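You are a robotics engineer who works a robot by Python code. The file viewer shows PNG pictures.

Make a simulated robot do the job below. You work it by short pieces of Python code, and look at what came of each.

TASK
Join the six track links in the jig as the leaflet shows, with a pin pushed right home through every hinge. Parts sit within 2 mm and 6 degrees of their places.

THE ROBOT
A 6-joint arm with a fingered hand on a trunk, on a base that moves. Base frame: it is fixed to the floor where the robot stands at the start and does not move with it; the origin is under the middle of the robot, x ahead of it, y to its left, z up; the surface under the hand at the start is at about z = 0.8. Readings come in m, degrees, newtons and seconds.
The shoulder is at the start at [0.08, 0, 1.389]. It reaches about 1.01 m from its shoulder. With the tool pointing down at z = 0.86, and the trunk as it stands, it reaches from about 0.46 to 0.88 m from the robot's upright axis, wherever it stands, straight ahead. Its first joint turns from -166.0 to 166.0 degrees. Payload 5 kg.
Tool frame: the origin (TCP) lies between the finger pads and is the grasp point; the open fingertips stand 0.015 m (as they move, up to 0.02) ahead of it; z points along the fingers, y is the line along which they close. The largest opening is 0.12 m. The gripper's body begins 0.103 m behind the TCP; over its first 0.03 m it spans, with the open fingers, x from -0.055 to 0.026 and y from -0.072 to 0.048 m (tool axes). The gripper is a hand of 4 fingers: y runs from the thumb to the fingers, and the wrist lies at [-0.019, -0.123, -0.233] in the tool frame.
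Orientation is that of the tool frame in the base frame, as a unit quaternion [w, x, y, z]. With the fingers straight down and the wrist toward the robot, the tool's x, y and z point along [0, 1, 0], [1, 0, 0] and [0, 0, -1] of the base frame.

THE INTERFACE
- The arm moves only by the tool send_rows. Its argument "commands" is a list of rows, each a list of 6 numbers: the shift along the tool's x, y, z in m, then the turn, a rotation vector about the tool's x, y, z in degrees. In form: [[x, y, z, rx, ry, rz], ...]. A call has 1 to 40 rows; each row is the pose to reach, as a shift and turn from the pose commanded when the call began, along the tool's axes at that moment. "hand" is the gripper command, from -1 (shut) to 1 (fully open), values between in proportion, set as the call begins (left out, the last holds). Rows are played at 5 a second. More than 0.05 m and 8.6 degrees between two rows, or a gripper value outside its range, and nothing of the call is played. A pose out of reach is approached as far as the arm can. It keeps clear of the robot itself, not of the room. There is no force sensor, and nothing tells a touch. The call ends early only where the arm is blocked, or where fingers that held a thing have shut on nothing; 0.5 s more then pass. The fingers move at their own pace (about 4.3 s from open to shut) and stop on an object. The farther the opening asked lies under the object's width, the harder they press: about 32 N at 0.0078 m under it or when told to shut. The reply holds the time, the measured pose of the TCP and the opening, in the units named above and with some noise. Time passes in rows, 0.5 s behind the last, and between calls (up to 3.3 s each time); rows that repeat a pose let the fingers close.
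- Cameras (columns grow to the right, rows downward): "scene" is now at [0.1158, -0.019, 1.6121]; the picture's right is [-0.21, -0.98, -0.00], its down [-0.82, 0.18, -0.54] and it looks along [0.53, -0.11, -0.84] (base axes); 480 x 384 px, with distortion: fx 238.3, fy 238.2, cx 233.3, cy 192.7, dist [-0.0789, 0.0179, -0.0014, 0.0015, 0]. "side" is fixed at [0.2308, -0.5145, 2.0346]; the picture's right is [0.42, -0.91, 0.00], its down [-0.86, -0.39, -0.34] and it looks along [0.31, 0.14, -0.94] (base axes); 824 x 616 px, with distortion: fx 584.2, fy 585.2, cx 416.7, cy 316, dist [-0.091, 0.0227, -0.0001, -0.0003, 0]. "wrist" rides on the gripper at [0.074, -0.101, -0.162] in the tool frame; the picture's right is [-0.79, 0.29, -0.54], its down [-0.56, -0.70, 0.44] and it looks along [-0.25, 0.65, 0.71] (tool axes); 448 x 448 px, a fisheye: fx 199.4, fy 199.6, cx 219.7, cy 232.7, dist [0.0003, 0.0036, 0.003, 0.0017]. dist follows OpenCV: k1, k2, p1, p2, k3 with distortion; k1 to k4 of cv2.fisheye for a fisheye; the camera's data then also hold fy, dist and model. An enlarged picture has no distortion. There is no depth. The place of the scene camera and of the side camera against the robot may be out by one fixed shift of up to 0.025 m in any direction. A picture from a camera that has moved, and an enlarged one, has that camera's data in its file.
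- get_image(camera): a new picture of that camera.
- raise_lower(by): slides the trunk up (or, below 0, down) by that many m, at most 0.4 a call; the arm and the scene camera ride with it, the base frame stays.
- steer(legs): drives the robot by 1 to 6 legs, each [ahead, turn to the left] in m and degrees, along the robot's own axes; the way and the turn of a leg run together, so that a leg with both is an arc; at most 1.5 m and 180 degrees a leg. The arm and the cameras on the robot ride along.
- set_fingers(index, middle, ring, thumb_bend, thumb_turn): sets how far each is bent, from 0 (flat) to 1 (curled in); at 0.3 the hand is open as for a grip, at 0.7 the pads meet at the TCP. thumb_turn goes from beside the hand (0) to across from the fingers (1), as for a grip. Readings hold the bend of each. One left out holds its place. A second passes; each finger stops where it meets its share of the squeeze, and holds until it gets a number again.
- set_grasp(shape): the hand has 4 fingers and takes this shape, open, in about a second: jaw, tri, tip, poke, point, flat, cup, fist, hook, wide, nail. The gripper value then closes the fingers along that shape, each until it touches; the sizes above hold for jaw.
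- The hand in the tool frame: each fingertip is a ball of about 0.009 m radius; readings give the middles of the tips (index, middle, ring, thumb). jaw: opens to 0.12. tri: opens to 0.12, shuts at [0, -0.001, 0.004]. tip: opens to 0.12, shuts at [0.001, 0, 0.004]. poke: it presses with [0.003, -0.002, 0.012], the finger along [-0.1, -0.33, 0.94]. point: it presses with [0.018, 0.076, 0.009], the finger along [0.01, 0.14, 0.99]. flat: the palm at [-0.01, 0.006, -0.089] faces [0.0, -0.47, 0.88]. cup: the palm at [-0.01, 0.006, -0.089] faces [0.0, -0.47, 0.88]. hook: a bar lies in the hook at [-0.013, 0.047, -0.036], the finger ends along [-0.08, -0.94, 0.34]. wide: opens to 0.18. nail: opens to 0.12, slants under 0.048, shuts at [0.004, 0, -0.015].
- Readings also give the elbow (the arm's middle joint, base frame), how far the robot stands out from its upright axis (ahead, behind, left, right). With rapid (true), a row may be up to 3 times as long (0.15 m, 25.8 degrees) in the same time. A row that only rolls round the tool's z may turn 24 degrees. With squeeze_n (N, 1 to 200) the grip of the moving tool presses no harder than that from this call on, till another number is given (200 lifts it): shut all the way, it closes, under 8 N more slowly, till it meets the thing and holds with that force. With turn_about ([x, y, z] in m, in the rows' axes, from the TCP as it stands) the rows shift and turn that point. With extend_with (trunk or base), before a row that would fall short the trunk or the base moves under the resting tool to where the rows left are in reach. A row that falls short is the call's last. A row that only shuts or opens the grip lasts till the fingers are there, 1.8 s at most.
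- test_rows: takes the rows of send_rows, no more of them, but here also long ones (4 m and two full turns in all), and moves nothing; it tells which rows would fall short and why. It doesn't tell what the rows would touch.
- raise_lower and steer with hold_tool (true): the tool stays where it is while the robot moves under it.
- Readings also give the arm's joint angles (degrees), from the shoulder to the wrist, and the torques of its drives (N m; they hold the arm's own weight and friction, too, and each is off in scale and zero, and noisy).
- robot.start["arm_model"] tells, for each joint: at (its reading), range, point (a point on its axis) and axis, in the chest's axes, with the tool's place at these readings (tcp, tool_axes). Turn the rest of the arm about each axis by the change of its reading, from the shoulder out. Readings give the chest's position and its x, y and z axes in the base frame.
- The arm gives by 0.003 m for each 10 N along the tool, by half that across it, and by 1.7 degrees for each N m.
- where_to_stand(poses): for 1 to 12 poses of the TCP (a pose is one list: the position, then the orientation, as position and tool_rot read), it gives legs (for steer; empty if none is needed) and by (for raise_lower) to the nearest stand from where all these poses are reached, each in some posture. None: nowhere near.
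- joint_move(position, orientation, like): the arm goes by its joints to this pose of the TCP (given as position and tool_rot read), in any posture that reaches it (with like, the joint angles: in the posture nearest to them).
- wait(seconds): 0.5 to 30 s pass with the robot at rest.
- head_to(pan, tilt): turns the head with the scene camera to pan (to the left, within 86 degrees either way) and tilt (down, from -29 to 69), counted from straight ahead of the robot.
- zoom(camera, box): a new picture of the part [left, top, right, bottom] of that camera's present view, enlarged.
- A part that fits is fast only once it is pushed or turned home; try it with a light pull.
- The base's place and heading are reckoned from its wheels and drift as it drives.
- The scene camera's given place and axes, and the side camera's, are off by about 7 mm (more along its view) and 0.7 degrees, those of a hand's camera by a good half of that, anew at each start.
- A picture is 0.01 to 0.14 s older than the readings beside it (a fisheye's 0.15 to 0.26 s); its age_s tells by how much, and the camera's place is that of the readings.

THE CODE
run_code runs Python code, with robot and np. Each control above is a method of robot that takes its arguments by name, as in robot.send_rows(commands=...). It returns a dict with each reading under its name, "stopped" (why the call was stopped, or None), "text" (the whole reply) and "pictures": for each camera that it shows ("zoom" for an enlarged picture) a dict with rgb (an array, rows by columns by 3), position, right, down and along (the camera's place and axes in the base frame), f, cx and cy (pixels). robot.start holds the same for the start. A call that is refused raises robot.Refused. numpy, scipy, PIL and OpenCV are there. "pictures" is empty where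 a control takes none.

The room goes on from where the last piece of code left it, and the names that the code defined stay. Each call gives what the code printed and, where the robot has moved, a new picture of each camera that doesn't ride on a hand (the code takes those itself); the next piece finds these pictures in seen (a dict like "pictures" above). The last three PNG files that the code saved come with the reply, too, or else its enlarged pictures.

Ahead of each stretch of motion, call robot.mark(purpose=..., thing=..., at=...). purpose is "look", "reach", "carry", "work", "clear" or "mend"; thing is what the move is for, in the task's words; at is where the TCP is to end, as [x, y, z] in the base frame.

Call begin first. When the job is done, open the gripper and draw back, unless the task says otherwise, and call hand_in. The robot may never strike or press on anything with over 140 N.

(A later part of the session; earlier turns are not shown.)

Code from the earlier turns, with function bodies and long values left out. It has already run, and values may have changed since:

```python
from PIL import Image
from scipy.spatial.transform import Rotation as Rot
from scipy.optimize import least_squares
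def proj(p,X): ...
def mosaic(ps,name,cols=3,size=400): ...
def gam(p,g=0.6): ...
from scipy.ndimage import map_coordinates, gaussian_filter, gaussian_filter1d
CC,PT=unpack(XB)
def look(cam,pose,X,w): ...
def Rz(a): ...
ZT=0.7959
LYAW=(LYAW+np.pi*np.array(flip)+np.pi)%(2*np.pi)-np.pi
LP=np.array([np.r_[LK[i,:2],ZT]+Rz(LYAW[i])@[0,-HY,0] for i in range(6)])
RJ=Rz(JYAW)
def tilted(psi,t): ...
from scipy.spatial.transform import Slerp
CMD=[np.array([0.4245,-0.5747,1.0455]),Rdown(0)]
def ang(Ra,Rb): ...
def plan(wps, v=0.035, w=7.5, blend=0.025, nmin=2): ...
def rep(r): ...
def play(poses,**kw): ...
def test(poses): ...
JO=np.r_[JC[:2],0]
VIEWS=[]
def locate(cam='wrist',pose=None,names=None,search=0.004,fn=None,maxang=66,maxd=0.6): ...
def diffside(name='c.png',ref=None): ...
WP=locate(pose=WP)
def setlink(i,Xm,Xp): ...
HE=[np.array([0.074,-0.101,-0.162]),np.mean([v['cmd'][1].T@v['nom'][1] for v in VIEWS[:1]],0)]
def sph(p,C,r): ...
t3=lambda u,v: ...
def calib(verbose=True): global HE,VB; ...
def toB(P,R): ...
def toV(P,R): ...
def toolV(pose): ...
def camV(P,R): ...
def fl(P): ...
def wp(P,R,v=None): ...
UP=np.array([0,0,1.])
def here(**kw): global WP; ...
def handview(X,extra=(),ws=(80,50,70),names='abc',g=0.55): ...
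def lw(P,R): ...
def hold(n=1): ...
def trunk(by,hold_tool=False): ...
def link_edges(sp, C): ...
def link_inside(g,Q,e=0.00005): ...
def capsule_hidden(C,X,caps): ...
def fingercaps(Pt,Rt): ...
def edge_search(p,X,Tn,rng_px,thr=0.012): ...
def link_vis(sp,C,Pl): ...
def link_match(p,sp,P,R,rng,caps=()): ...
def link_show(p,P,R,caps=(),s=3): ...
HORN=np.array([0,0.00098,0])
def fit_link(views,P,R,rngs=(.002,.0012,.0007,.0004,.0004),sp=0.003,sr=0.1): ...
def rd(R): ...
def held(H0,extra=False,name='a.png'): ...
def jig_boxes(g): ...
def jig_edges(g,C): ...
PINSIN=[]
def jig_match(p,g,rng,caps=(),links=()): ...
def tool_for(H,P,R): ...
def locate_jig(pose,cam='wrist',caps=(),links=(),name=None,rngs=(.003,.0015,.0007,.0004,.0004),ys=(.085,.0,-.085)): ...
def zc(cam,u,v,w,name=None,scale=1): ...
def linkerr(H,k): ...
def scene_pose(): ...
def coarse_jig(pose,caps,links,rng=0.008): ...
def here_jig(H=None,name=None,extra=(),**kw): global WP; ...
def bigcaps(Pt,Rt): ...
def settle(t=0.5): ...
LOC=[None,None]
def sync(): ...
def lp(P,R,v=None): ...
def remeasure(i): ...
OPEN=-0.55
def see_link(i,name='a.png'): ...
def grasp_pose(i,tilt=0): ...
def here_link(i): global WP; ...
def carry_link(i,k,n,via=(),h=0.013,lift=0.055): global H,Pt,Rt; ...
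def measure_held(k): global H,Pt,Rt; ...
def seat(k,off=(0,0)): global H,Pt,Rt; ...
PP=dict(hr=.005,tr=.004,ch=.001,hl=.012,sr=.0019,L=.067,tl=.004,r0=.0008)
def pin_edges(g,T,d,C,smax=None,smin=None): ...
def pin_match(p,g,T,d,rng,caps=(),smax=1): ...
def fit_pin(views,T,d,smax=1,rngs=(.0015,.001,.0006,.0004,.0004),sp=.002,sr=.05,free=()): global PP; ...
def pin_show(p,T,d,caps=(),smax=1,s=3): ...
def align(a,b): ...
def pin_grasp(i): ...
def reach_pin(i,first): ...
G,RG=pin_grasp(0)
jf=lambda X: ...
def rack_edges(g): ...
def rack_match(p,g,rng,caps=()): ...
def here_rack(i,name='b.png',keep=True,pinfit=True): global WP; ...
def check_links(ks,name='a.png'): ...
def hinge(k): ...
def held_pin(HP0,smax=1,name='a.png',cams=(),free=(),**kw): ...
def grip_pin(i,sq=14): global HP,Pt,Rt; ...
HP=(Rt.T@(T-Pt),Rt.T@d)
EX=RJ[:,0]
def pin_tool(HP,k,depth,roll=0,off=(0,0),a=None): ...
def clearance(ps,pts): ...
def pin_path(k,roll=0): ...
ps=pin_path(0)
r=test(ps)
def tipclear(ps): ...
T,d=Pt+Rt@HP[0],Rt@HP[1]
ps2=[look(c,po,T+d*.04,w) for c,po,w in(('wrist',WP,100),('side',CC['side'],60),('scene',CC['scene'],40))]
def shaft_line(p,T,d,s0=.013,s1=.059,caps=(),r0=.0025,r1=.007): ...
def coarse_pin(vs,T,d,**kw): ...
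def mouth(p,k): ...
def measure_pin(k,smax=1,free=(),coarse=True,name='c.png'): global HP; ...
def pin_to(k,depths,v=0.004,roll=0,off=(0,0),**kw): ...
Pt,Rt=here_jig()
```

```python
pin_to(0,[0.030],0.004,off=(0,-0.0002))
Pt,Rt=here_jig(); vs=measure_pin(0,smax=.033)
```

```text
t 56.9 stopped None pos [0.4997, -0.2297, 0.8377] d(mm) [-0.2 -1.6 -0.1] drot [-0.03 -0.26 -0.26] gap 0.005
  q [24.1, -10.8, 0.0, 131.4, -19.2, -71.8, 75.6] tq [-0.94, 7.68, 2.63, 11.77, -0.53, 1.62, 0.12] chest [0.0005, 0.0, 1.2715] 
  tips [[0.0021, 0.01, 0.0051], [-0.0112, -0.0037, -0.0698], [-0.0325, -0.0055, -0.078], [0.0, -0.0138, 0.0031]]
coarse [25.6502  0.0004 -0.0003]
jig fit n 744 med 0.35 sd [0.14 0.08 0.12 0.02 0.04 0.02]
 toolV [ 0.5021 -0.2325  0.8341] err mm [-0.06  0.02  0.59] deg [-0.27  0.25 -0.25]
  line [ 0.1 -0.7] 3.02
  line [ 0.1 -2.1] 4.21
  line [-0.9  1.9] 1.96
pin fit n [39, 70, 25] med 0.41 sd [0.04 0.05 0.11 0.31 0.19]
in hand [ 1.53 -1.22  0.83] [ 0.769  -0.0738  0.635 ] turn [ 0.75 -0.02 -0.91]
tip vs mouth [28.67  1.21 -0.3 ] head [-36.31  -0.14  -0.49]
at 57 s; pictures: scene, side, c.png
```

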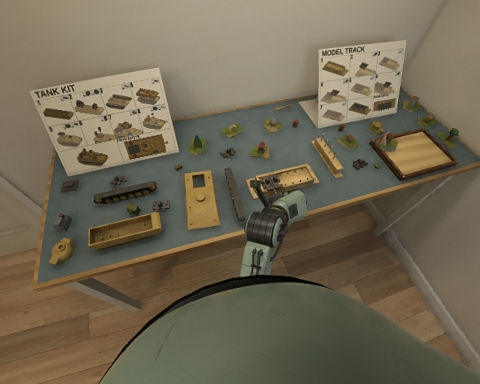

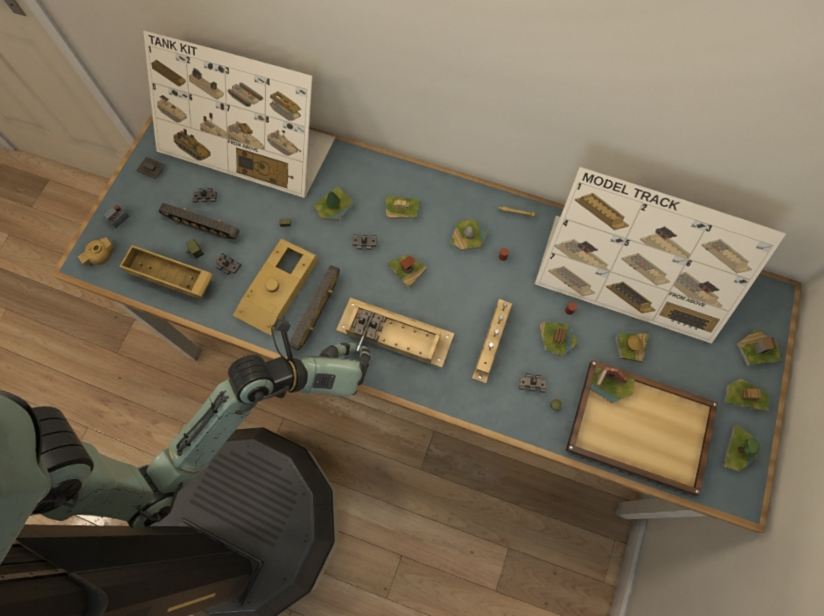

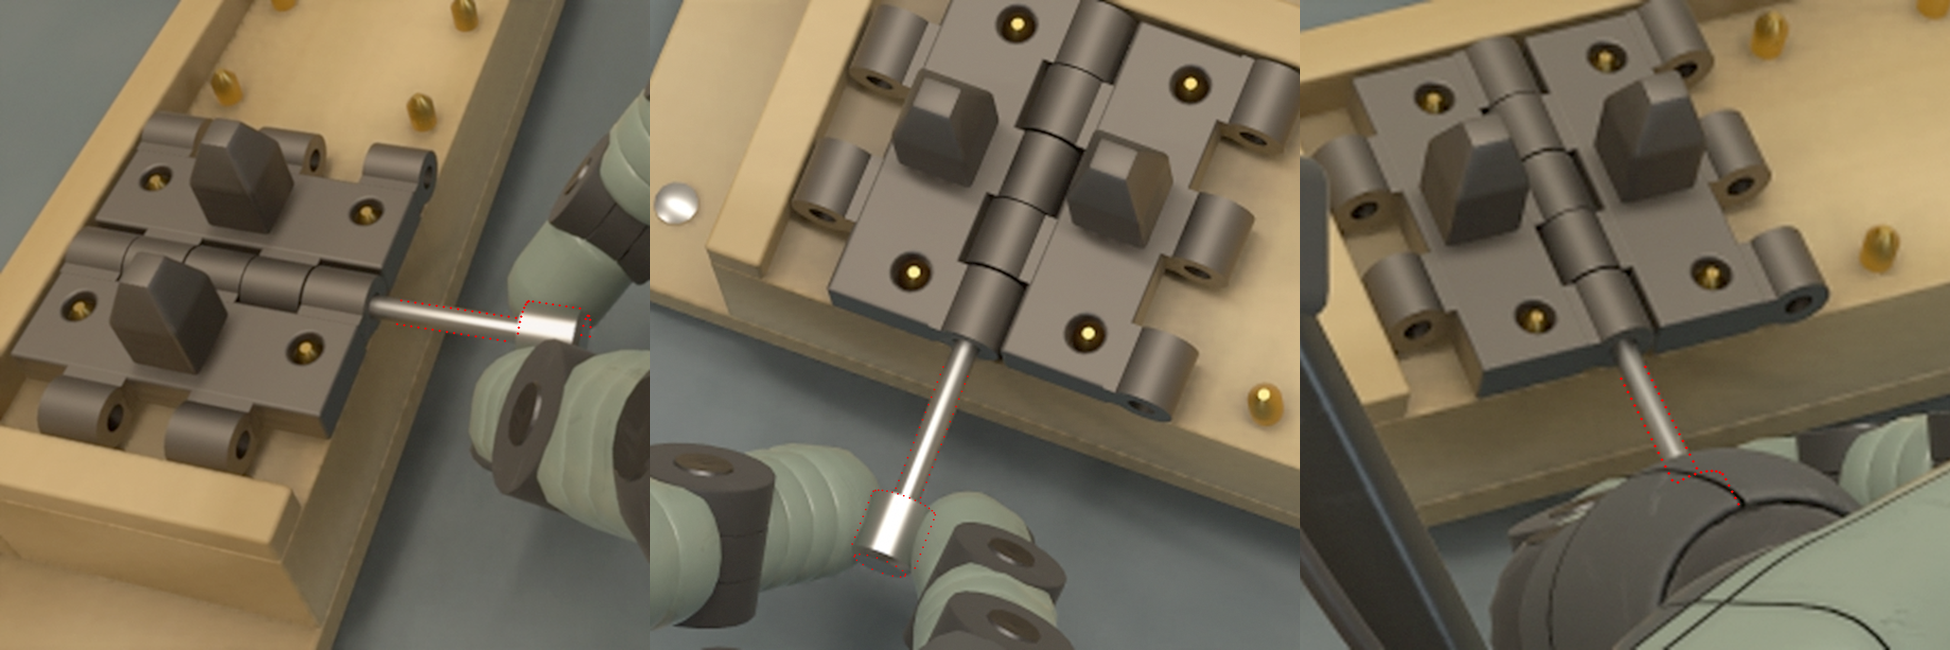

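```python
play(plan([(CMD[0]+EX*0.019+RJ[:,1]*0.0002+UP*0.0003,CMD[1],0.004)])); settle()
Pt,Rt=here_jig(); VIEWS.pop(); HP=(HP[0],Rt.T@EX); vs=measure_pin(0,smax=.015,coarse=False)
```

```text
t 59.3 stopped None pos [0.5179, -0.227, 0.8384] d(mm) [-0.9 -0.6  0.3] drot [-0.03 -0.26 -0.26] gap 0.005
  q [22.2, -8.3, 0.0, 129.2, -20.6, -72.6, 77.0] tq [-0.84, 8.07, 2.78, 11.3, -0.5, 1.77, 0.12] chest [0.0003, 0.0001, 1.2715] 
  tips [[0.0021, 0.01, 0.0051], [-0.0112, -0.0037, -0.0698], [-0.0325, -0.0055, -0.078], [0.0, -0.0138, 0.0031]]
coarse [25.3922  0.0004 -0.0003]
jig fit n 771 med 0.47 sd [0.14 0.07 0.11 0.02 0.04 0.01]
 toolV [ 0.5214 -0.2311  0.8343] err mm [ 0.35 -0.22  0.46] deg [-0.23  0.23 -0.23]
pin fit n [26, 42, 6] med 0.37 sd [0.05 0.06 0.13 0.62 0.36]
in hand [ 1.64 -1.42  1.03] [ 0.7707 -0.0757  0.6327] turn [ 0.85  0.36 -1.  ]
tip vs mouth [48.28  1.34 -0.01] head [-16.71  -0.15  -0.42]
at 60 s; pictures: scene, side, c.png
```

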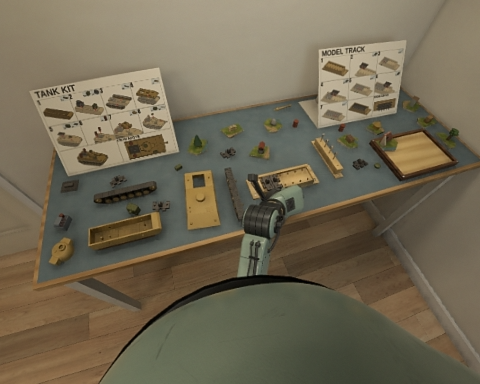

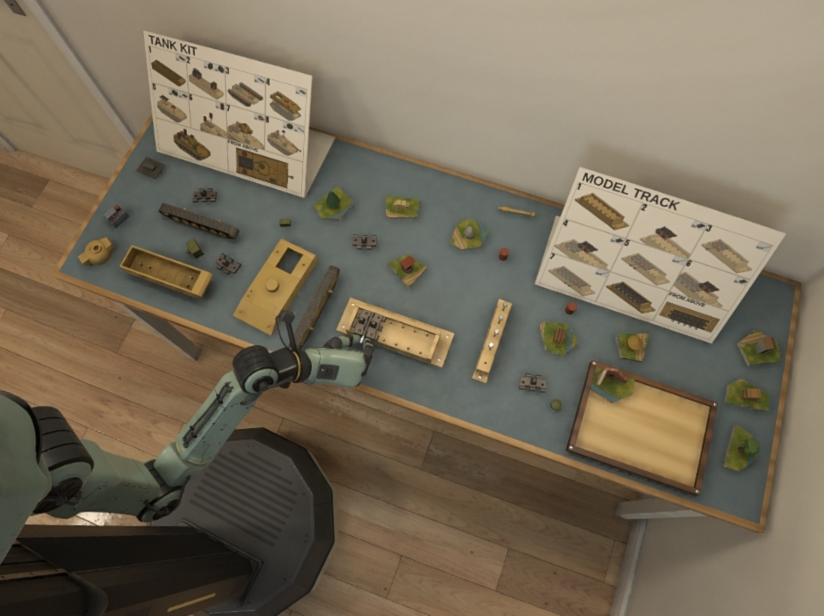

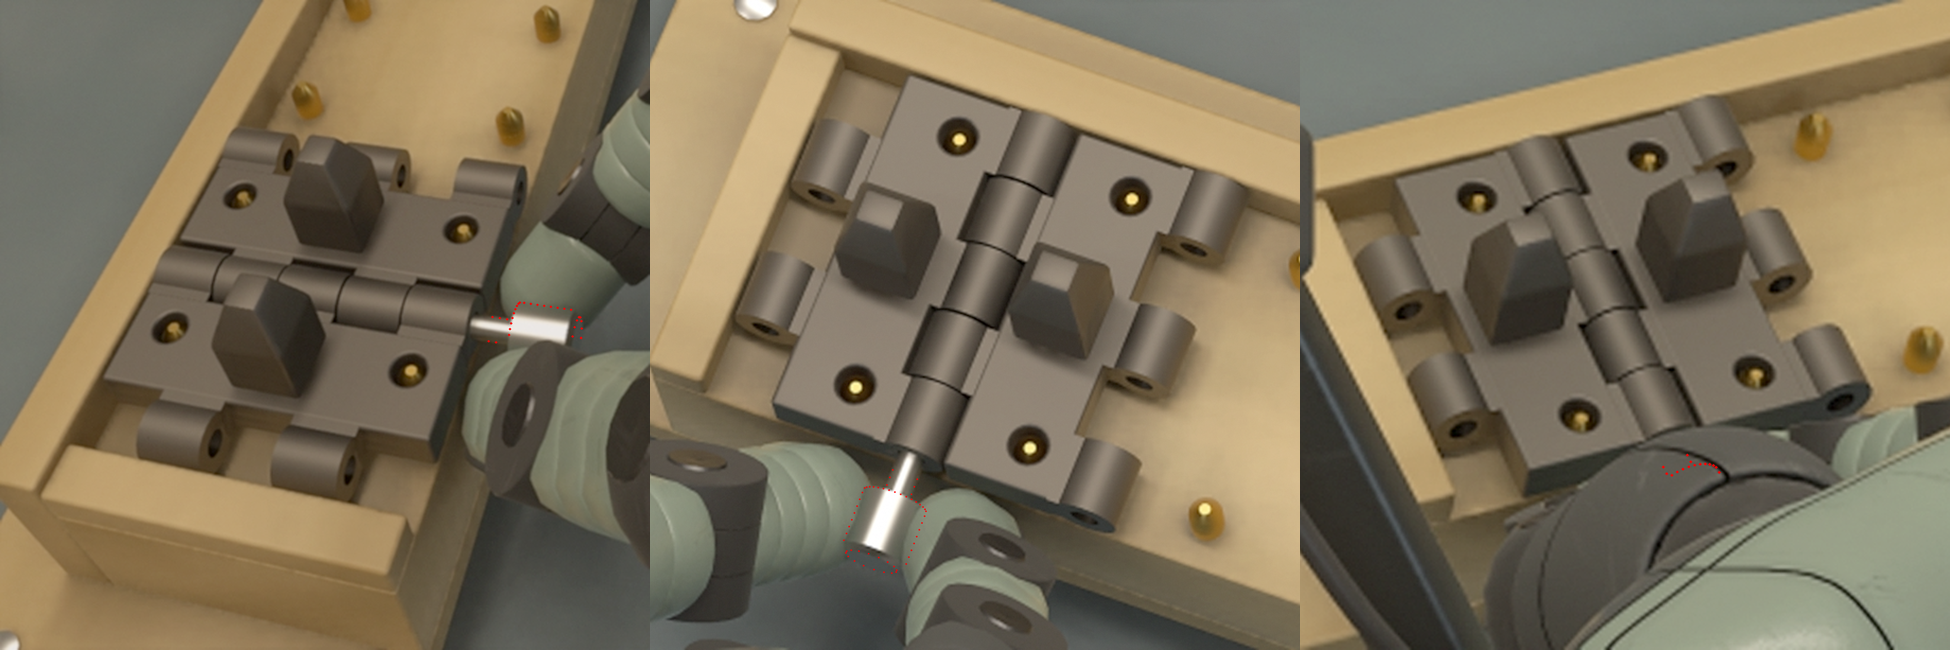

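```python
BC=np.array([0.001,-0.0005,0.0035]); ROPEN=-0.76
def push_pose(k,x,R): return hinge(k)+EX*x-R@BC,R
def head_x(k,x0,name=None):
    # axial place of the head's end from the side camera
    p=look('side',CC['side'],hinge(k)-EX*0.004,48); best=None
    g=gaussian_filter(np.log(p['rgb'].astype(float).mean(2)+15),.8); th=np.linspace(-1.0,1.0,21); v=p['position']-hinge(k); e1=v-(v@EX)*EX; e1/=np.linalg.norm(e1); e2=np.cross(EX,e1)
    xs=np.arange(-0.03,0.004,.00005); X=hinge(k)+xs[:,None,None]*EX+.00496*(np.cos(th)[:,None]*e1+np.sin(th)[:,None]*e2)[None]
    uv=proj(p,X.reshape(-1,3)); pr=map_coordinates(g,[uv[:,1],uv[:,0]],order=1).reshape(len(xs),-1).mean(1); dv=gaussian_filter1d(pr,3,order=1)
    n=int(round(.009/.00005)); sc=dv[:-n]-dv[n:]; j=sc.argmax(); lo=max(0,j+n-10); u=xs[lo+dv[lo:j+n+10].argmin()]
    print('hinge',k,'head underside at %.2f mm (pair %.2f)'%(u*1000,xs[j+n]*1000))
    if name: Image.fromarray(gam(p,.7)).save(name)
    return u,p
head_x(0,0)
sync(); RPU=Rt.copy()
play(hold(),hand=ROPEN)
play(plan([lp(*push_pose(0,-0.0295,RPU),0.008)]))
play(hold(),hand=-1,squeeze_n=20)
u,p1=head_x(0,0)
play(plan([lp(*push_pose(0,-0.0150,RPU),0.003)])); settle()
u,p2=head_x(0,0); Pt,Rt=here_jig(); VIEWS.pop()
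mosaic([gam(p1,.7),gam(p2,.7),gam(look('wrist',WP,hinge(0)-EX*.006,50),.7)],'c.png',3,650)
```

```text
hinge 0 head underside at -6.80 mm (pair -6.95)
t 61.3 stopped None pos [0.5177, -0.227, 0.8383] d(mm) [-1.1 -0.6  0.2] drot [-0.03 -0.26 -0.26] gap 0.015
  q [22.3, -8.3, 0.0, 129.2, -20.5, -72.5, 77.0] tq [-0.72, 8.76, 2.43, 11.37, -0.58, 1.77, 0.17] chest [0.0003, 0.0002, 1.2715] 
  tips [[0.0024, 0.0167, 0.0053], [-0.0109, -0.0042, -0.0601], [-0.0324, -0.007, -0.0681], [0.0004, -0.0172, 0.0029]]
t 62.7 stopped None pos [0.5005, -0.2272, 0.8418] d(mm) [ 0.5 -0.2  1. ] drot [-0.03 -0.26 -0.26] gap 0.0151
  q [23.9, -10.5, 0.0, 131.8, -19.3, -72.5, 75.5] tq [-1.45, 7.88, 2.61, 11.74, -0.67, 1.64, 0.27] chest [0.0003, 0.0001, 1.2715] 
  tips [[0.0024, 0.0167, 0.0053], [-0.0111, -0.0038, -0.0551], [-0.0332, -0.0082, -0.0665], [0.0004, -0.0172, 0.0029]]
t 63.8 stopped None pos [0.5006, -0.2272, 0.8418] d(mm) [ 0.6 -0.2  1. ] drot [-0.03 -0.26 -0.26] gap 0.0
  q [23.8, -10.5, 0.0, 131.8, -19.3, -72.5, 75.5] tq [-1.19, 8.24, 2.42, 11.34, -0.54, 1.73, 0.19] chest [0.0003, 0.0002, 1.2715] 
  tips [[0.003, 0.0044, 0.0045], [-0.0111, -0.0041, -0.0576], [-0.0332, -0.0082, -0.0665], [0.0002, -0.0108, 0.0041]]
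hinge 0 head underside at -6.95 mm (pair -7.05)
t 65.8 stopped None pos [0.5119, -0.2265, 0.8417] d(mm) [-2.5 -0.8  0.9] drot [-0.03 -0.05 -0.26] gap 0.0
  q [22.6, -8.9, 0.0, 130.3, -20.3, -73.1, 76.5] tq [-2.73, 11.06, 2.5, 11.3, 0.46, 2.6, 0.27] chest [-0.0011, -0.0007, 1.2724] 
  tips [[0.0043, 0.0031, 0.0048], [-0.0114, -0.0041, -0.0569], [-0.0331, -0.0078, -0.0669], [-0.001, -0.0119, 0.0041]]
hinge 0 head underside at 0.55 mm (pair 0.55)
coarse [25.3027 -0.0024 -0.001 ]
jig fit n 757 med 0.37 sd [0.15 0.07 0.12 0.02 0.04 0.01]
 toolV [ 0.5145 -0.2311  0.8379] err mm [-2.2  -0.85  1.4 ] deg [-0.3   0.27 -0.3 ]
at 68 s; pictures: scene, side, c.png
```

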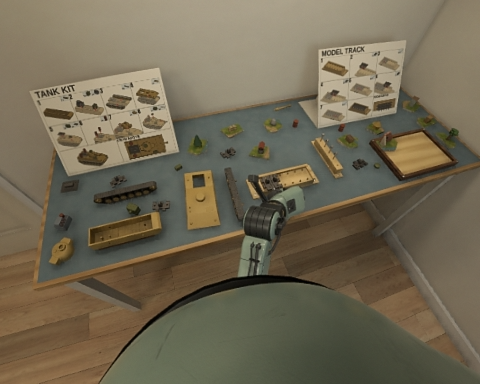

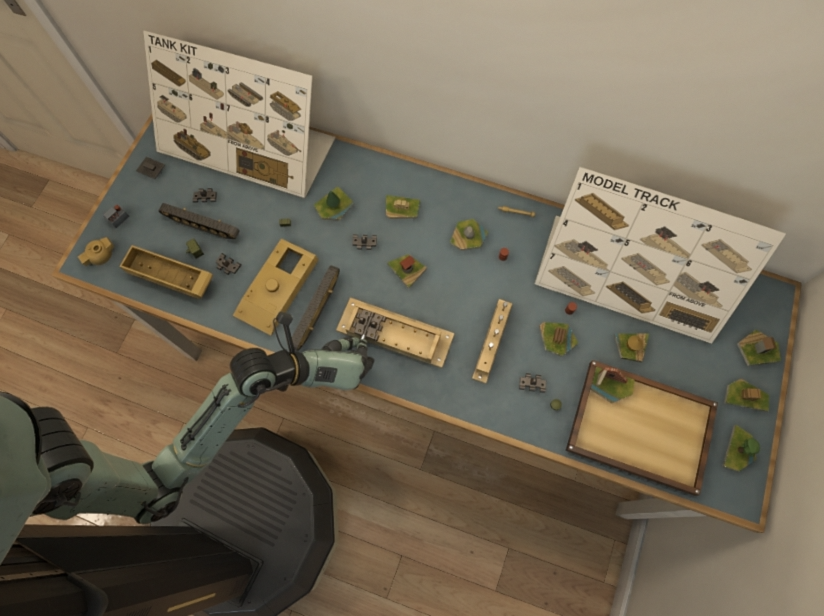

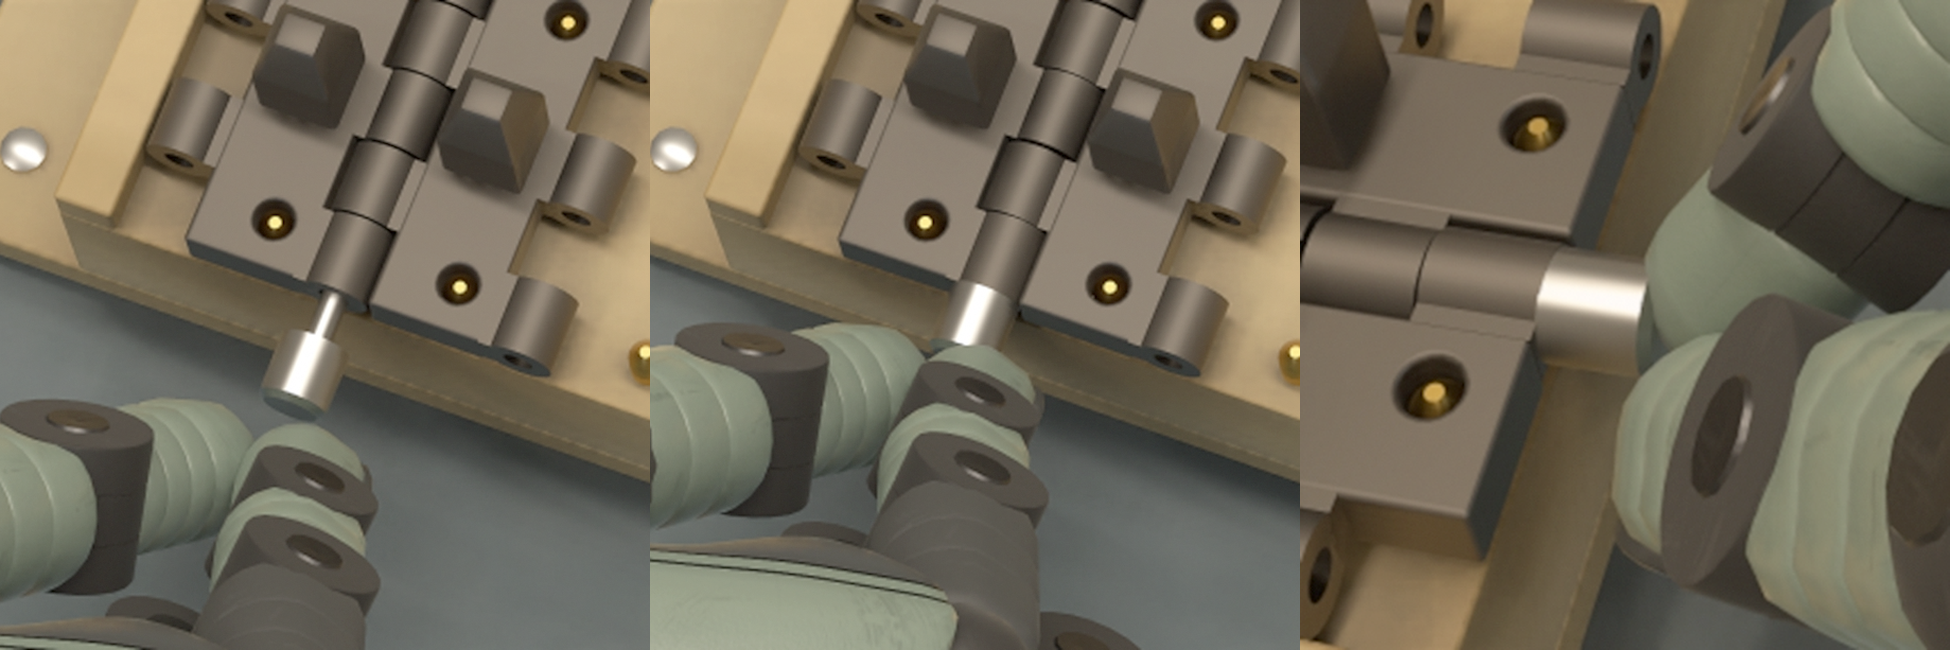

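```python
robot.mark(purpose='work',thing='pin 1',at=fl(lp(*push_pose(0,-0.02,RPU))[0]))
play(plan([lp(*push_pose(0,-0.0205,RPU),0.004)])+hold(0),)
play(hold(),hand=ROPEN)
play(plan([lp(*push_pose(0,-0.0098,RPU),0.005)]))
play(hold(3),hand=-1,squeeze_n=2)
u,p1=head_x(0,0)
mosaic([gam(p1,.7),gam(look('wrist',WP,hinge(0)-EX*.006,50),.7)],'c.png',2,650)
```

```text
t 69.4 stopped None pos [0.5091, -0.227, 0.8416] d(mm) [ 0.2 -0.8  0.8] drot [-0.07 -0.15 -0.15] gap 0.0
  q [23.1, -9.4, 0.0, 130.8, -19.9, -72.8, 76.2] tq [-0.86, 8.48, 2.78, 11.36, -0.36, 1.89, 0.11] chest [-0.0, -0.0003, 1.2712] 
  tips [[0.0051, 0.0032, 0.005], [-0.0122, -0.0046, -0.0634], [-0.0327, -0.0076, -0.0722], [-0.0006, -0.0122, 0.0037]]
t 70.7 stopped None pos [0.509, -0.2271, 0.8415] d(mm) [ 0.1 -0.9  0.7] drot [-0.07 -0.15 -0.15] gap 0.0181
  q [23.1, -9.4, 0.0, 130.7, -19.9, -72.8, 76.2] tq [-1.05, 8.47, 2.67, 11.32, -0.57, 1.75, 0.2] chest [-0.0, -0.0002, 1.2712] 
  tips [[0.0019, 0.0181, 0.0048], [-0.0118, -0.0039, -0.0545], [-0.0325, -0.0081, -0.066], [-0.0006, -0.019, 0.0026]]
t 72.1 stopped None pos [0.5195, -0.2268, 0.8411] d(mm) [-0.1 -1.5  0.3] drot [-0.07 -0.01 -0.15] gap 0.016
  q [22.1, -8.0, 0.0, 129.5, -20.6, -73.2, 76.9] tq [-1.19, 9.94, 2.62, 10.81, -0.39, 2.0, 0.21] chest [-0.0001, -0.0002, 1.2712] 
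  tips [[0.0009, 0.0188, 0.0051], [-0.0118, -0.0039, -0.0545], [-0.0325, -0.0081, -0.066], [-0.001, -0.017, 0.0027]]
t 73.5 stopped None pos [0.5192, -0.227, 0.8409] d(mm) [-0.4 -1.7  0.1] drot [-0.07 -0.01 -0.15] gap 0.0047
  q [22.1, -8.0, 0.0, 129.5, -20.7, -73.2, 77.0] tq [-1.89, 9.99, 2.42, 11.81, -0.22, 2.2, 0.25] chest [-0.0003, -0.0002, 1.2712] 
  tips [[0.0016, 0.0121, 0.0045], [-0.0118, -0.0042, -0.0586], [-0.0326, -0.0085, -0.0688], [-0.0002, -0.0133, 0.004]]
hinge 0 head underside at 0.70 mm (pair 0.60)
at 74 s; pictures: scene, side, c.png
```

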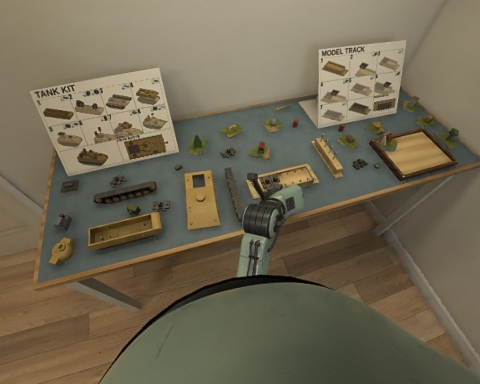

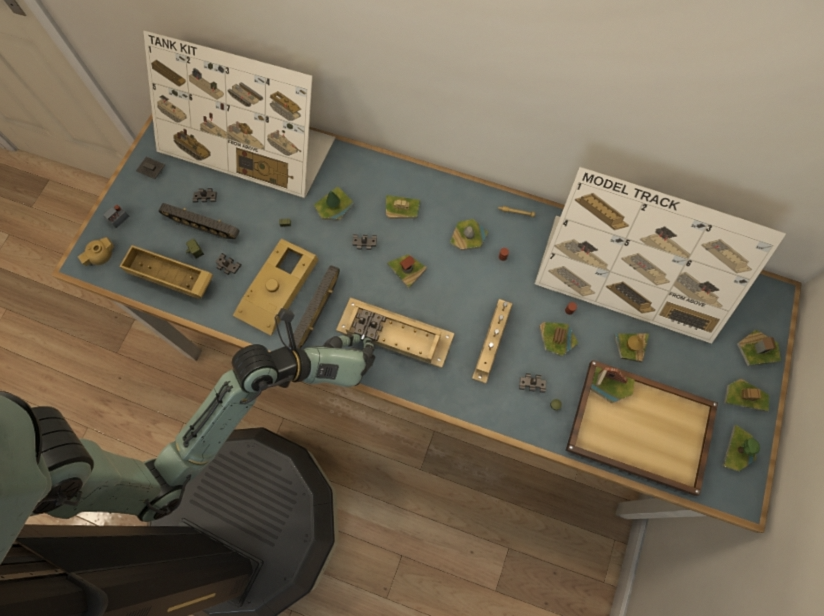

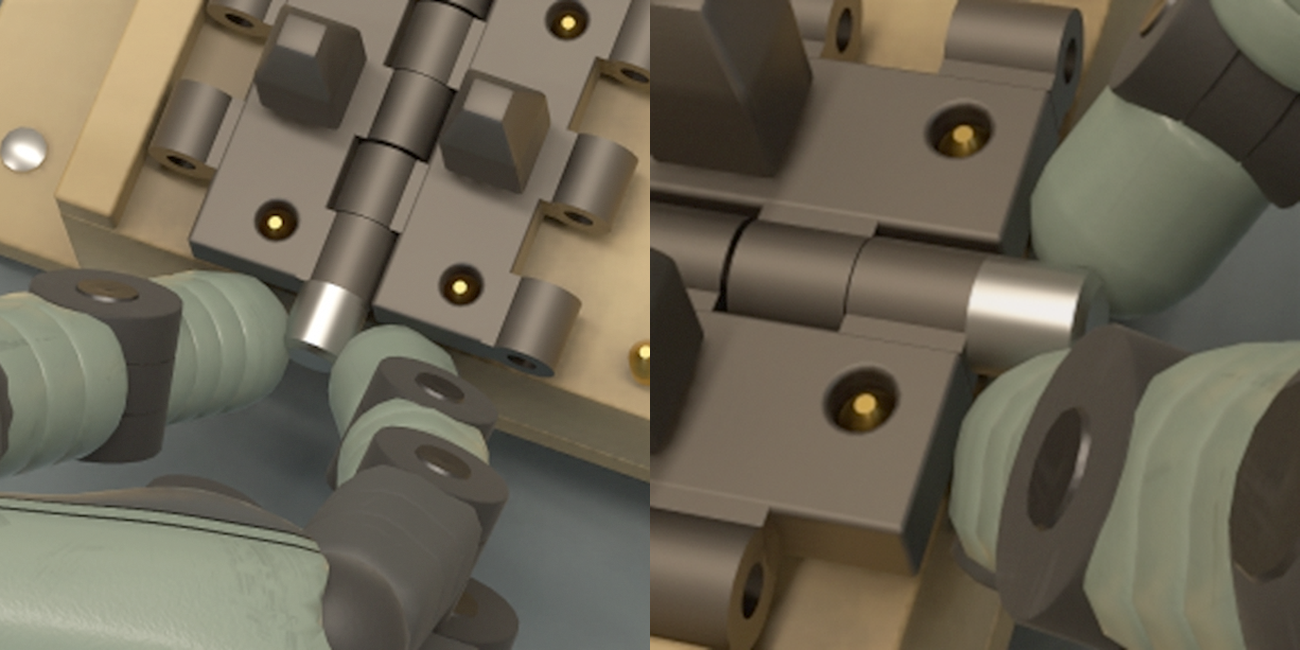

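```python
try:
    play(plan([lp(*push_pose(0,-0.0155,RPU),0.002)])); settle()
except RuntimeError as e: print(e)
u,p1=head_x(0,0)
mosaic([gam(p1,.7),gam(look('wrist',WP,hinge(0)-EX*.006,50),.7)],'c.png',2,650)
```

```text
t 74.7 stopped None pos [0.5143, -0.2246, 0.8424] d(mm) [0.4 1.2 1.6] drot [-0.11 -0.16 -0.04] gap 0.0047
  q [22.4, -8.8, 0.0, 130.2, -20.4, -73.0, 76.7] tq [-1.27, 8.48, 2.71, 11.25, -0.61, 1.81, 0.19] chest [-0.0, -0.0002, 1.2712] 
  tips [[0.0018, 0.0106, 0.0049], [-0.0111, -0.0044, -0.06], [-0.033, -0.0066, -0.0704], [0.0003, -0.0131, 0.0039]]
hinge 0 head underside at -4.00 mm (pair -4.15)
at 75 s; pictures: scene, side, c.png
```

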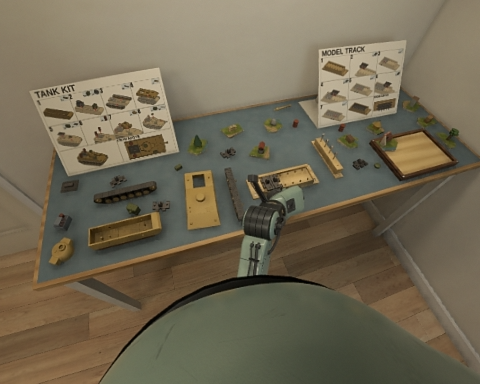

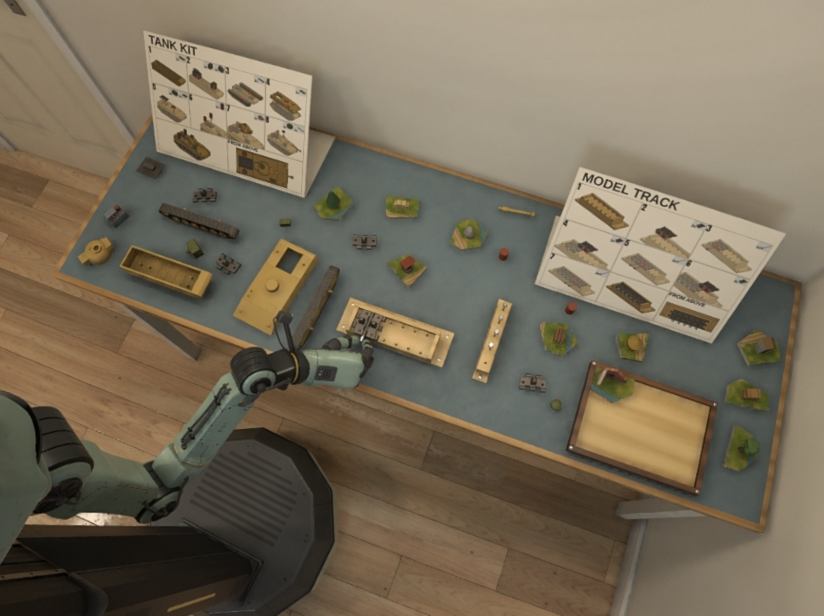

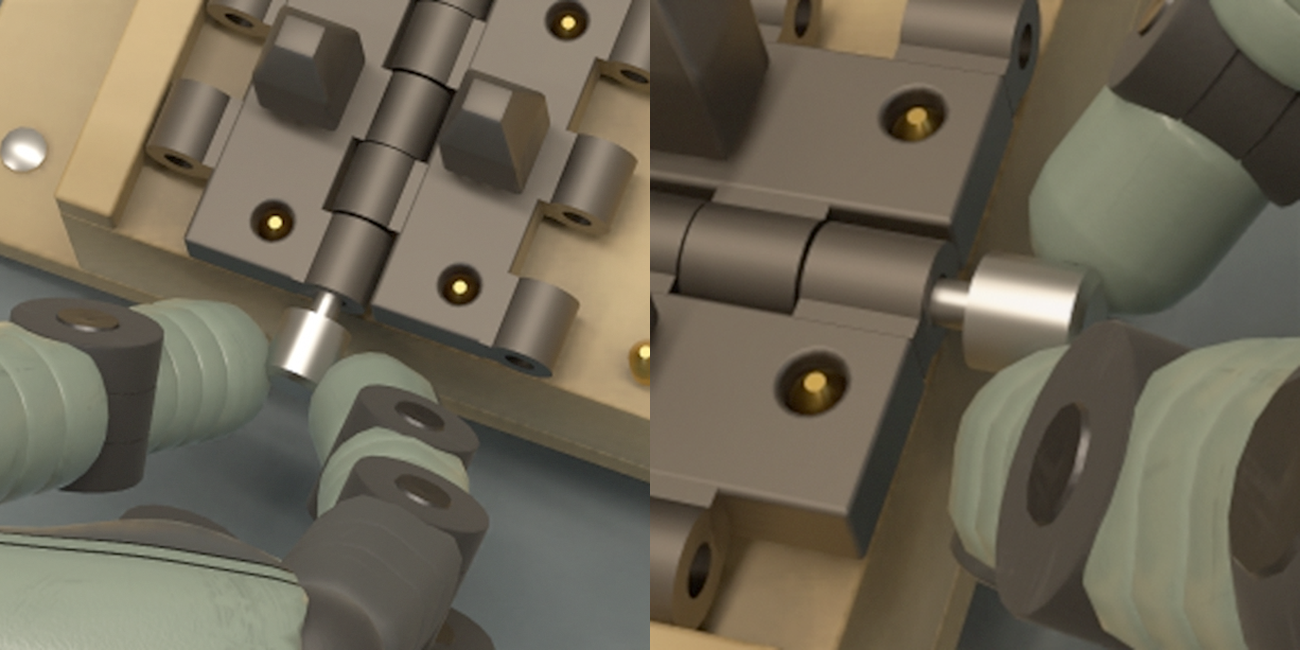

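```python
robot.mark(purpose='work',thing='pin 1',at=fl(lp(*push_pose(0,-0.0135,RPU))[0]))
play(plan([lp(*push_pose(0,-0.0235,RPU),0.004)]))
def press_home(k,xhead):
    # xhead: underside of the head before the push
    global Pt,Rt
    play(hold(),hand=ROPEN,squeeze_n=20)
    play(plan([lp(*push_pose(k,xhead-0.0225,RPU),0.009)]))
    play(hold(2)+plan([lp(*push_pose(k,-0.0135,RPU),0.0035)]),hand=-1)
    u,p2=head_x(k,0)
    mosaic([gam(p2,.7),gam(look('wrist',camV(*toV(*CMD)),hinge(k)-EX*.006,50),.7)],'c.png',2,650); return u
BC=np.array([0.0015,-0.0015,0.0035])
press_home(0,-0.012)
```

```text
t 76.3 stopped None pos [0.506, -0.2277, 0.8402] d(mm) [ 0.1 -1.2 -0.6] drot [-0.07 -0.15 -0.15] gap 0.0047
  q [23.4, -9.8, 0.0, 131.0, -19.7, -72.6, 76.0] tq [-0.93, 8.24, 2.46, 11.74, -0.6, 1.84, 0.17] chest [-0.0, -0.0001, 1.2712] 
  tips [[0.0035, 0.0112, 0.0046], [-0.0111, -0.0044, -0.06], [-0.033, -0.0066, -0.0704], [0.0002, -0.0147, 0.0041]]
t 77.9 stopped None pos [0.5062, -0.2277, 0.8403] d(mm) [ 0.3 -1.2 -0.5] drot [-0.07 -0.15 -0.15] gap 0.0121
  q [23.3, -9.8, 0.0, 131.0, -19.7, -72.6, 76.0] tq [-1.56, 8.29, 2.65, 11.57, -0.62, 1.77, 0.15] chest [-0.0, -0.0001, 1.2712] 
  tips [[0.0022, 0.0157, 0.0058], [-0.012, -0.0042, -0.056], [-0.033, -0.0076, -0.0657], [0.0009, -0.0187, 0.0041]]
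t 78.8 stopped None pos [0.4945, -0.2284, 0.8406] d(mm) [-0.1  0.   0.1] drot [-0.11 -0.16 -0.04] gap 0.0121
  q [24.5, -11.2, 0.0, 132.4, -18.8, -72.2, 75.0] tq [-1.28, 7.53, 2.53, 11.63, -0.67, 1.66, 0.28] chest [-0.0, -0.0001, 1.2712] 
  tips [[0.0022, 0.0157, 0.0058], [-0.012, -0.0042, -0.056], [-0.0321, -0.0084, -0.065], [0.0009, -0.0187, 0.0041]]
t 81.7 stopped None pos [0.5128, -0.2278, 0.84] d(mm) [-2.8 -1.2 -0.5] drot [-0.04  0.1  -0.26] gap 0.0
  q [22.8, -8.7, 0.0, 130.1, -20.3, -73.0, 76.4] tq [-4.02, 11.02, 2.78, 11.76, 1.13, 2.67, 0.37] chest [-0.0004, -0.0011, 1.2725] 
  tips [[0.0035, 0.0039, 0.0045], [-0.0115, -0.0039, -0.0609], [-0.0331, -0.0078, -0.0698], [-0.0011, -0.0095, 0.003]]
hinge 0 head underside at 0.55 mm (pair 0.45)
at 82 s; pictures: scene, side, c.png
```

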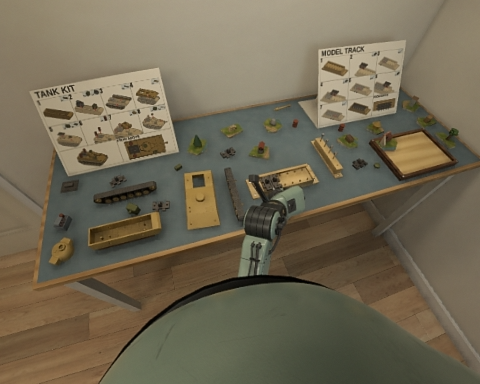

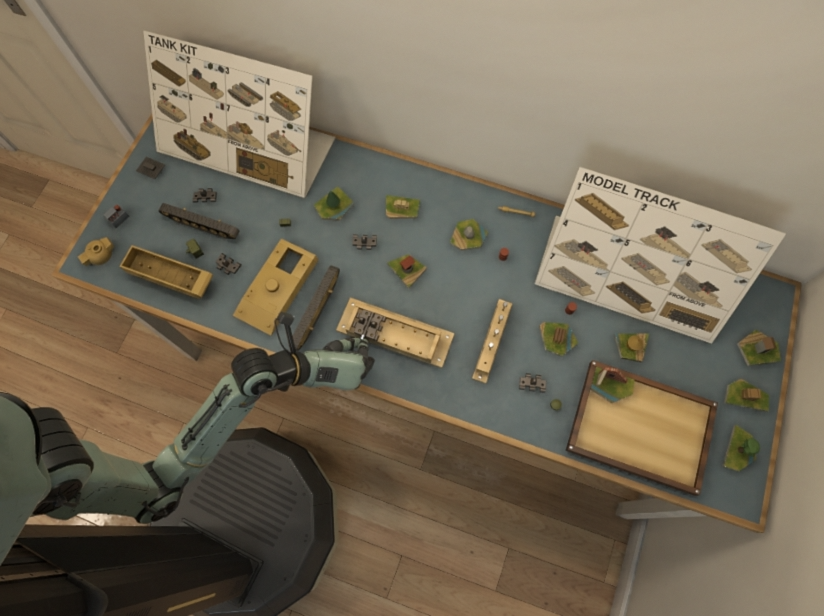

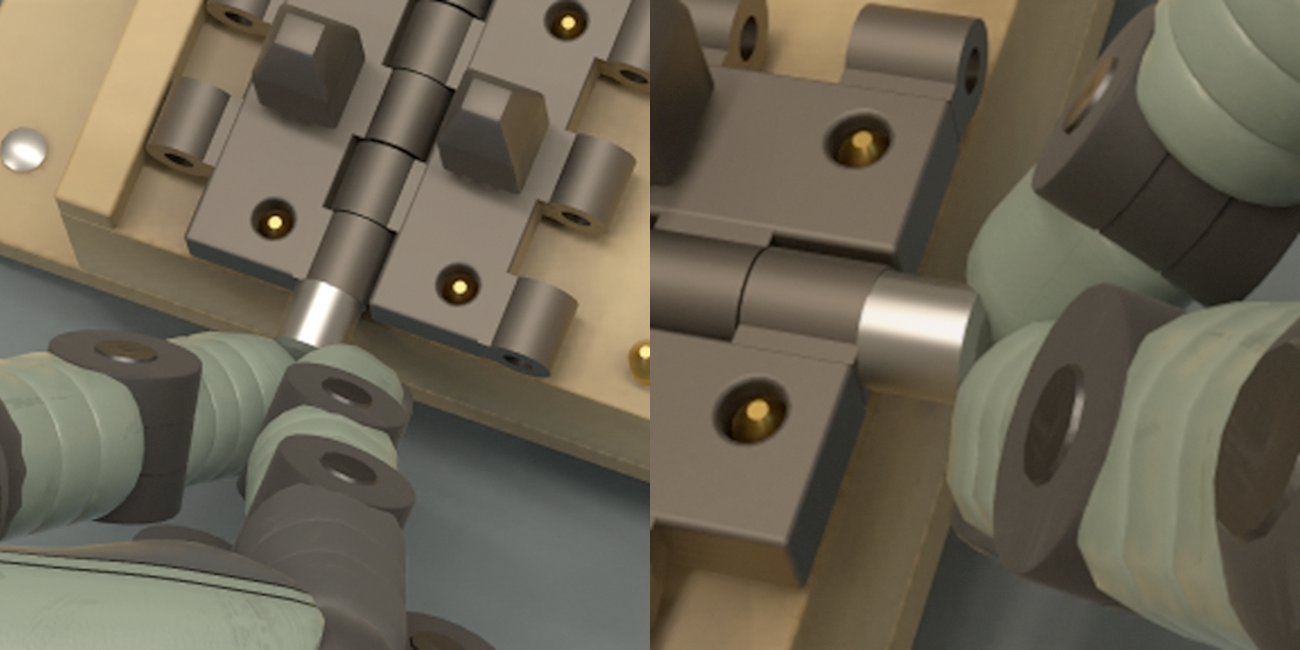

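```python
PINSIN.append(0)
robot.mark(purpose='clear',thing='pin 1',at=fl(CMD[0]-EX*0.016))
play(plan([(CMD[0]-EX*0.016,CMD[1],0.012)]))
print(head_x(0,0)[0])
old=(HE[0].copy(),HE[1].copy()); calib(); print('tool shift',(HE[0]+HE[1]@old[1].T@(-old[0]))*1000)
HE=[old[0],old[1]] if False else HE
shift=lambda v:HE[0]+HE[1]@old[1].T@(v-old[0])
BC=shift(BC); PC=shift(np.array([0.0003,-0.0008,0.0040])); GC=shift(np.array([0.0010,0.0003,0.0042])); print(BC,PC,GC)
def grasp_pose(i,tilt=0):
    R=tilted(np.degrees(LYAW[i])-1.0,tilt); return LP[i]+Rz(LYAW[i])@HORN+UP*0.0185-R@GC,R
def reach_link(i,n,via,tilt=0,hov=0.028,hi=0.06):
    global G,RG
    remeasure(i); G,RG=grasp_pose(i,tilt)
    robot.mark(purpose='reach',thing='track link %d'%n,at=fl(toB(G,RG)[0]))
    ps=plan(via(G,RG)+[wp(G+UP*hi,RG),wp(G+UP*hov,RG,0.016)]); r=test(ps); assert 'every row' in r['text']
    play(ps,hand=OPEN); settle()
    LOC[0]=np.zeros(3); Pt,Rt,e=here_link(i); print('hover err',np.round((Pt-G-UP*hov)*1000,2))
def slerp(Ra,Rb,u): return Slerp([0,1],Rot.from_matrix([Ra,Rb]))(u).as_matrix()
reach_link(4,3,lambda G,RG:[(CMD[0]+np.array([-0.006,-0.02,0.035]),slerp(CMD[1],RG,.15)),wp(np.array([0.56,-0.5,0.897]),slerp(CMD[1],RG,.8))])
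```

```text
t 82.8 stopped None pos [0.5002, -0.227, 0.8415] d(mm) [0.6 0.9 1. ] drot [ 0.04 -0.15 -0.11] gap 0.0
  q [24.0, -10.6, 0.0, 131.7, -19.2, -72.2, 75.5] tq [-1.59, 8.13, 2.81, 11.21, -0.68, 1.67, 0.24] chest [0.0007, 0.0009, 1.272] 
  tips [[0.0035, 0.0039, 0.0045], [-0.0115, -0.0039, -0.0609], [-0.0332, -0.0077, -0.0716], [-0.0021, -0.0095, 0.0042]]
hinge 0 head underside at 0.35 mm (pair 0.25)
0.00035000000000087045
x [ 1.94 -1.79 -4.32  0.2   0.28 -0.54 -1.84  4.83  4.09 -0.03 -0.07  0.42  8.78  9.1 ]
sd [0.22 0.22 0.34 0.05 0.05 0.06 0.2  0.17 0.32 0.03 0.04 0.05 0.16 0.16]
[[-0.22  0.19 -0.76 -0.   -0.1  -0.  ]
 [ 0.17 -0.34 -0.7   0.   -0.24  0.1 ]
 [ 0.12  0.14 -0.56  0.09 -0.08 -0.12]
 [ 0.4   0.06  0.23 -0.26  0.11 -0.12]
 [-0.01 -0.07  0.25 -0.22  0.42  0.06]
 [ 0.22  0.15  0.21  0.05  0.07  0.13]
 [-0.28  0.04 -0.15 -0.03  0.27  0.05]
 [-0.24 -0.24  0.09 -0.11 -0.04  0.1 ]
 [-0.22  0.03  0.18 -0.2  -0.05  0.28]
 [-0.17 -0.06  0.34 -0.07  0.22  0.01]
 [ 0.46  0.1   0.67 -0.05  0.27 -0.19]
 [-0.23 -0.01  0.2  -0.13  0.07 -0.18]]
[ 0.29  0.24  0.11 -0.03 -0.31 -0.42  0.44 -0.39 -0.37 -0.28  0.09]
tool shift [ 0.1357 -0.0485 -0.0299]
[ 0.0016 -0.0015  0.0035] [ 0.0004 -0.0008  0.004 ] [0.0011 0.0003 0.0042]
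link 4 [(True, array([-0.02, -0.01,  0.  ])), (True, array([-0.01,  0.01,  0.  ]))]
test 16 every row is in reach
fingertips at the last pose, as now bent (base frame): [[0.604, -0.603, 0.845], [0.587, -0.596, 0.908], [0.566, -0.598, 0.918], [0.596, -0.588, 0.847]]
t 87.3 stopped None pos [0.5993, -0.5977, 0.8509] d(mm) [-0.3 -1.3  0. ] drot [0.26 0.1  0.06] gap 0.029
  q [46.0, 49.4, 0.0, 55.3, -17.3, -72.0, 28.6] tq [-1.05, 30.13, 2.21, 11.21, -0.54, 1.35, 0.31] chest [0.0006, 0.0007, 1.272] 
  tips [[0.0007, 0.0228, 0.0047], [-0.0105, -0.0046, -0.0561], [-0.0327, -0.008, -0.0662], [0.0001, -0.0228, 0.0026]]
fit n 306 med 0.33 sd [0.03 0.08 0.14 0.08 0.1  0.04]
link 4 off [ 0.03  0.54 -0.13] [ 0.13 -0.03 -0.03]
hover err [-0.03 -0.54  0.13]
at 88 s; pictures: scene, side, a.png
```

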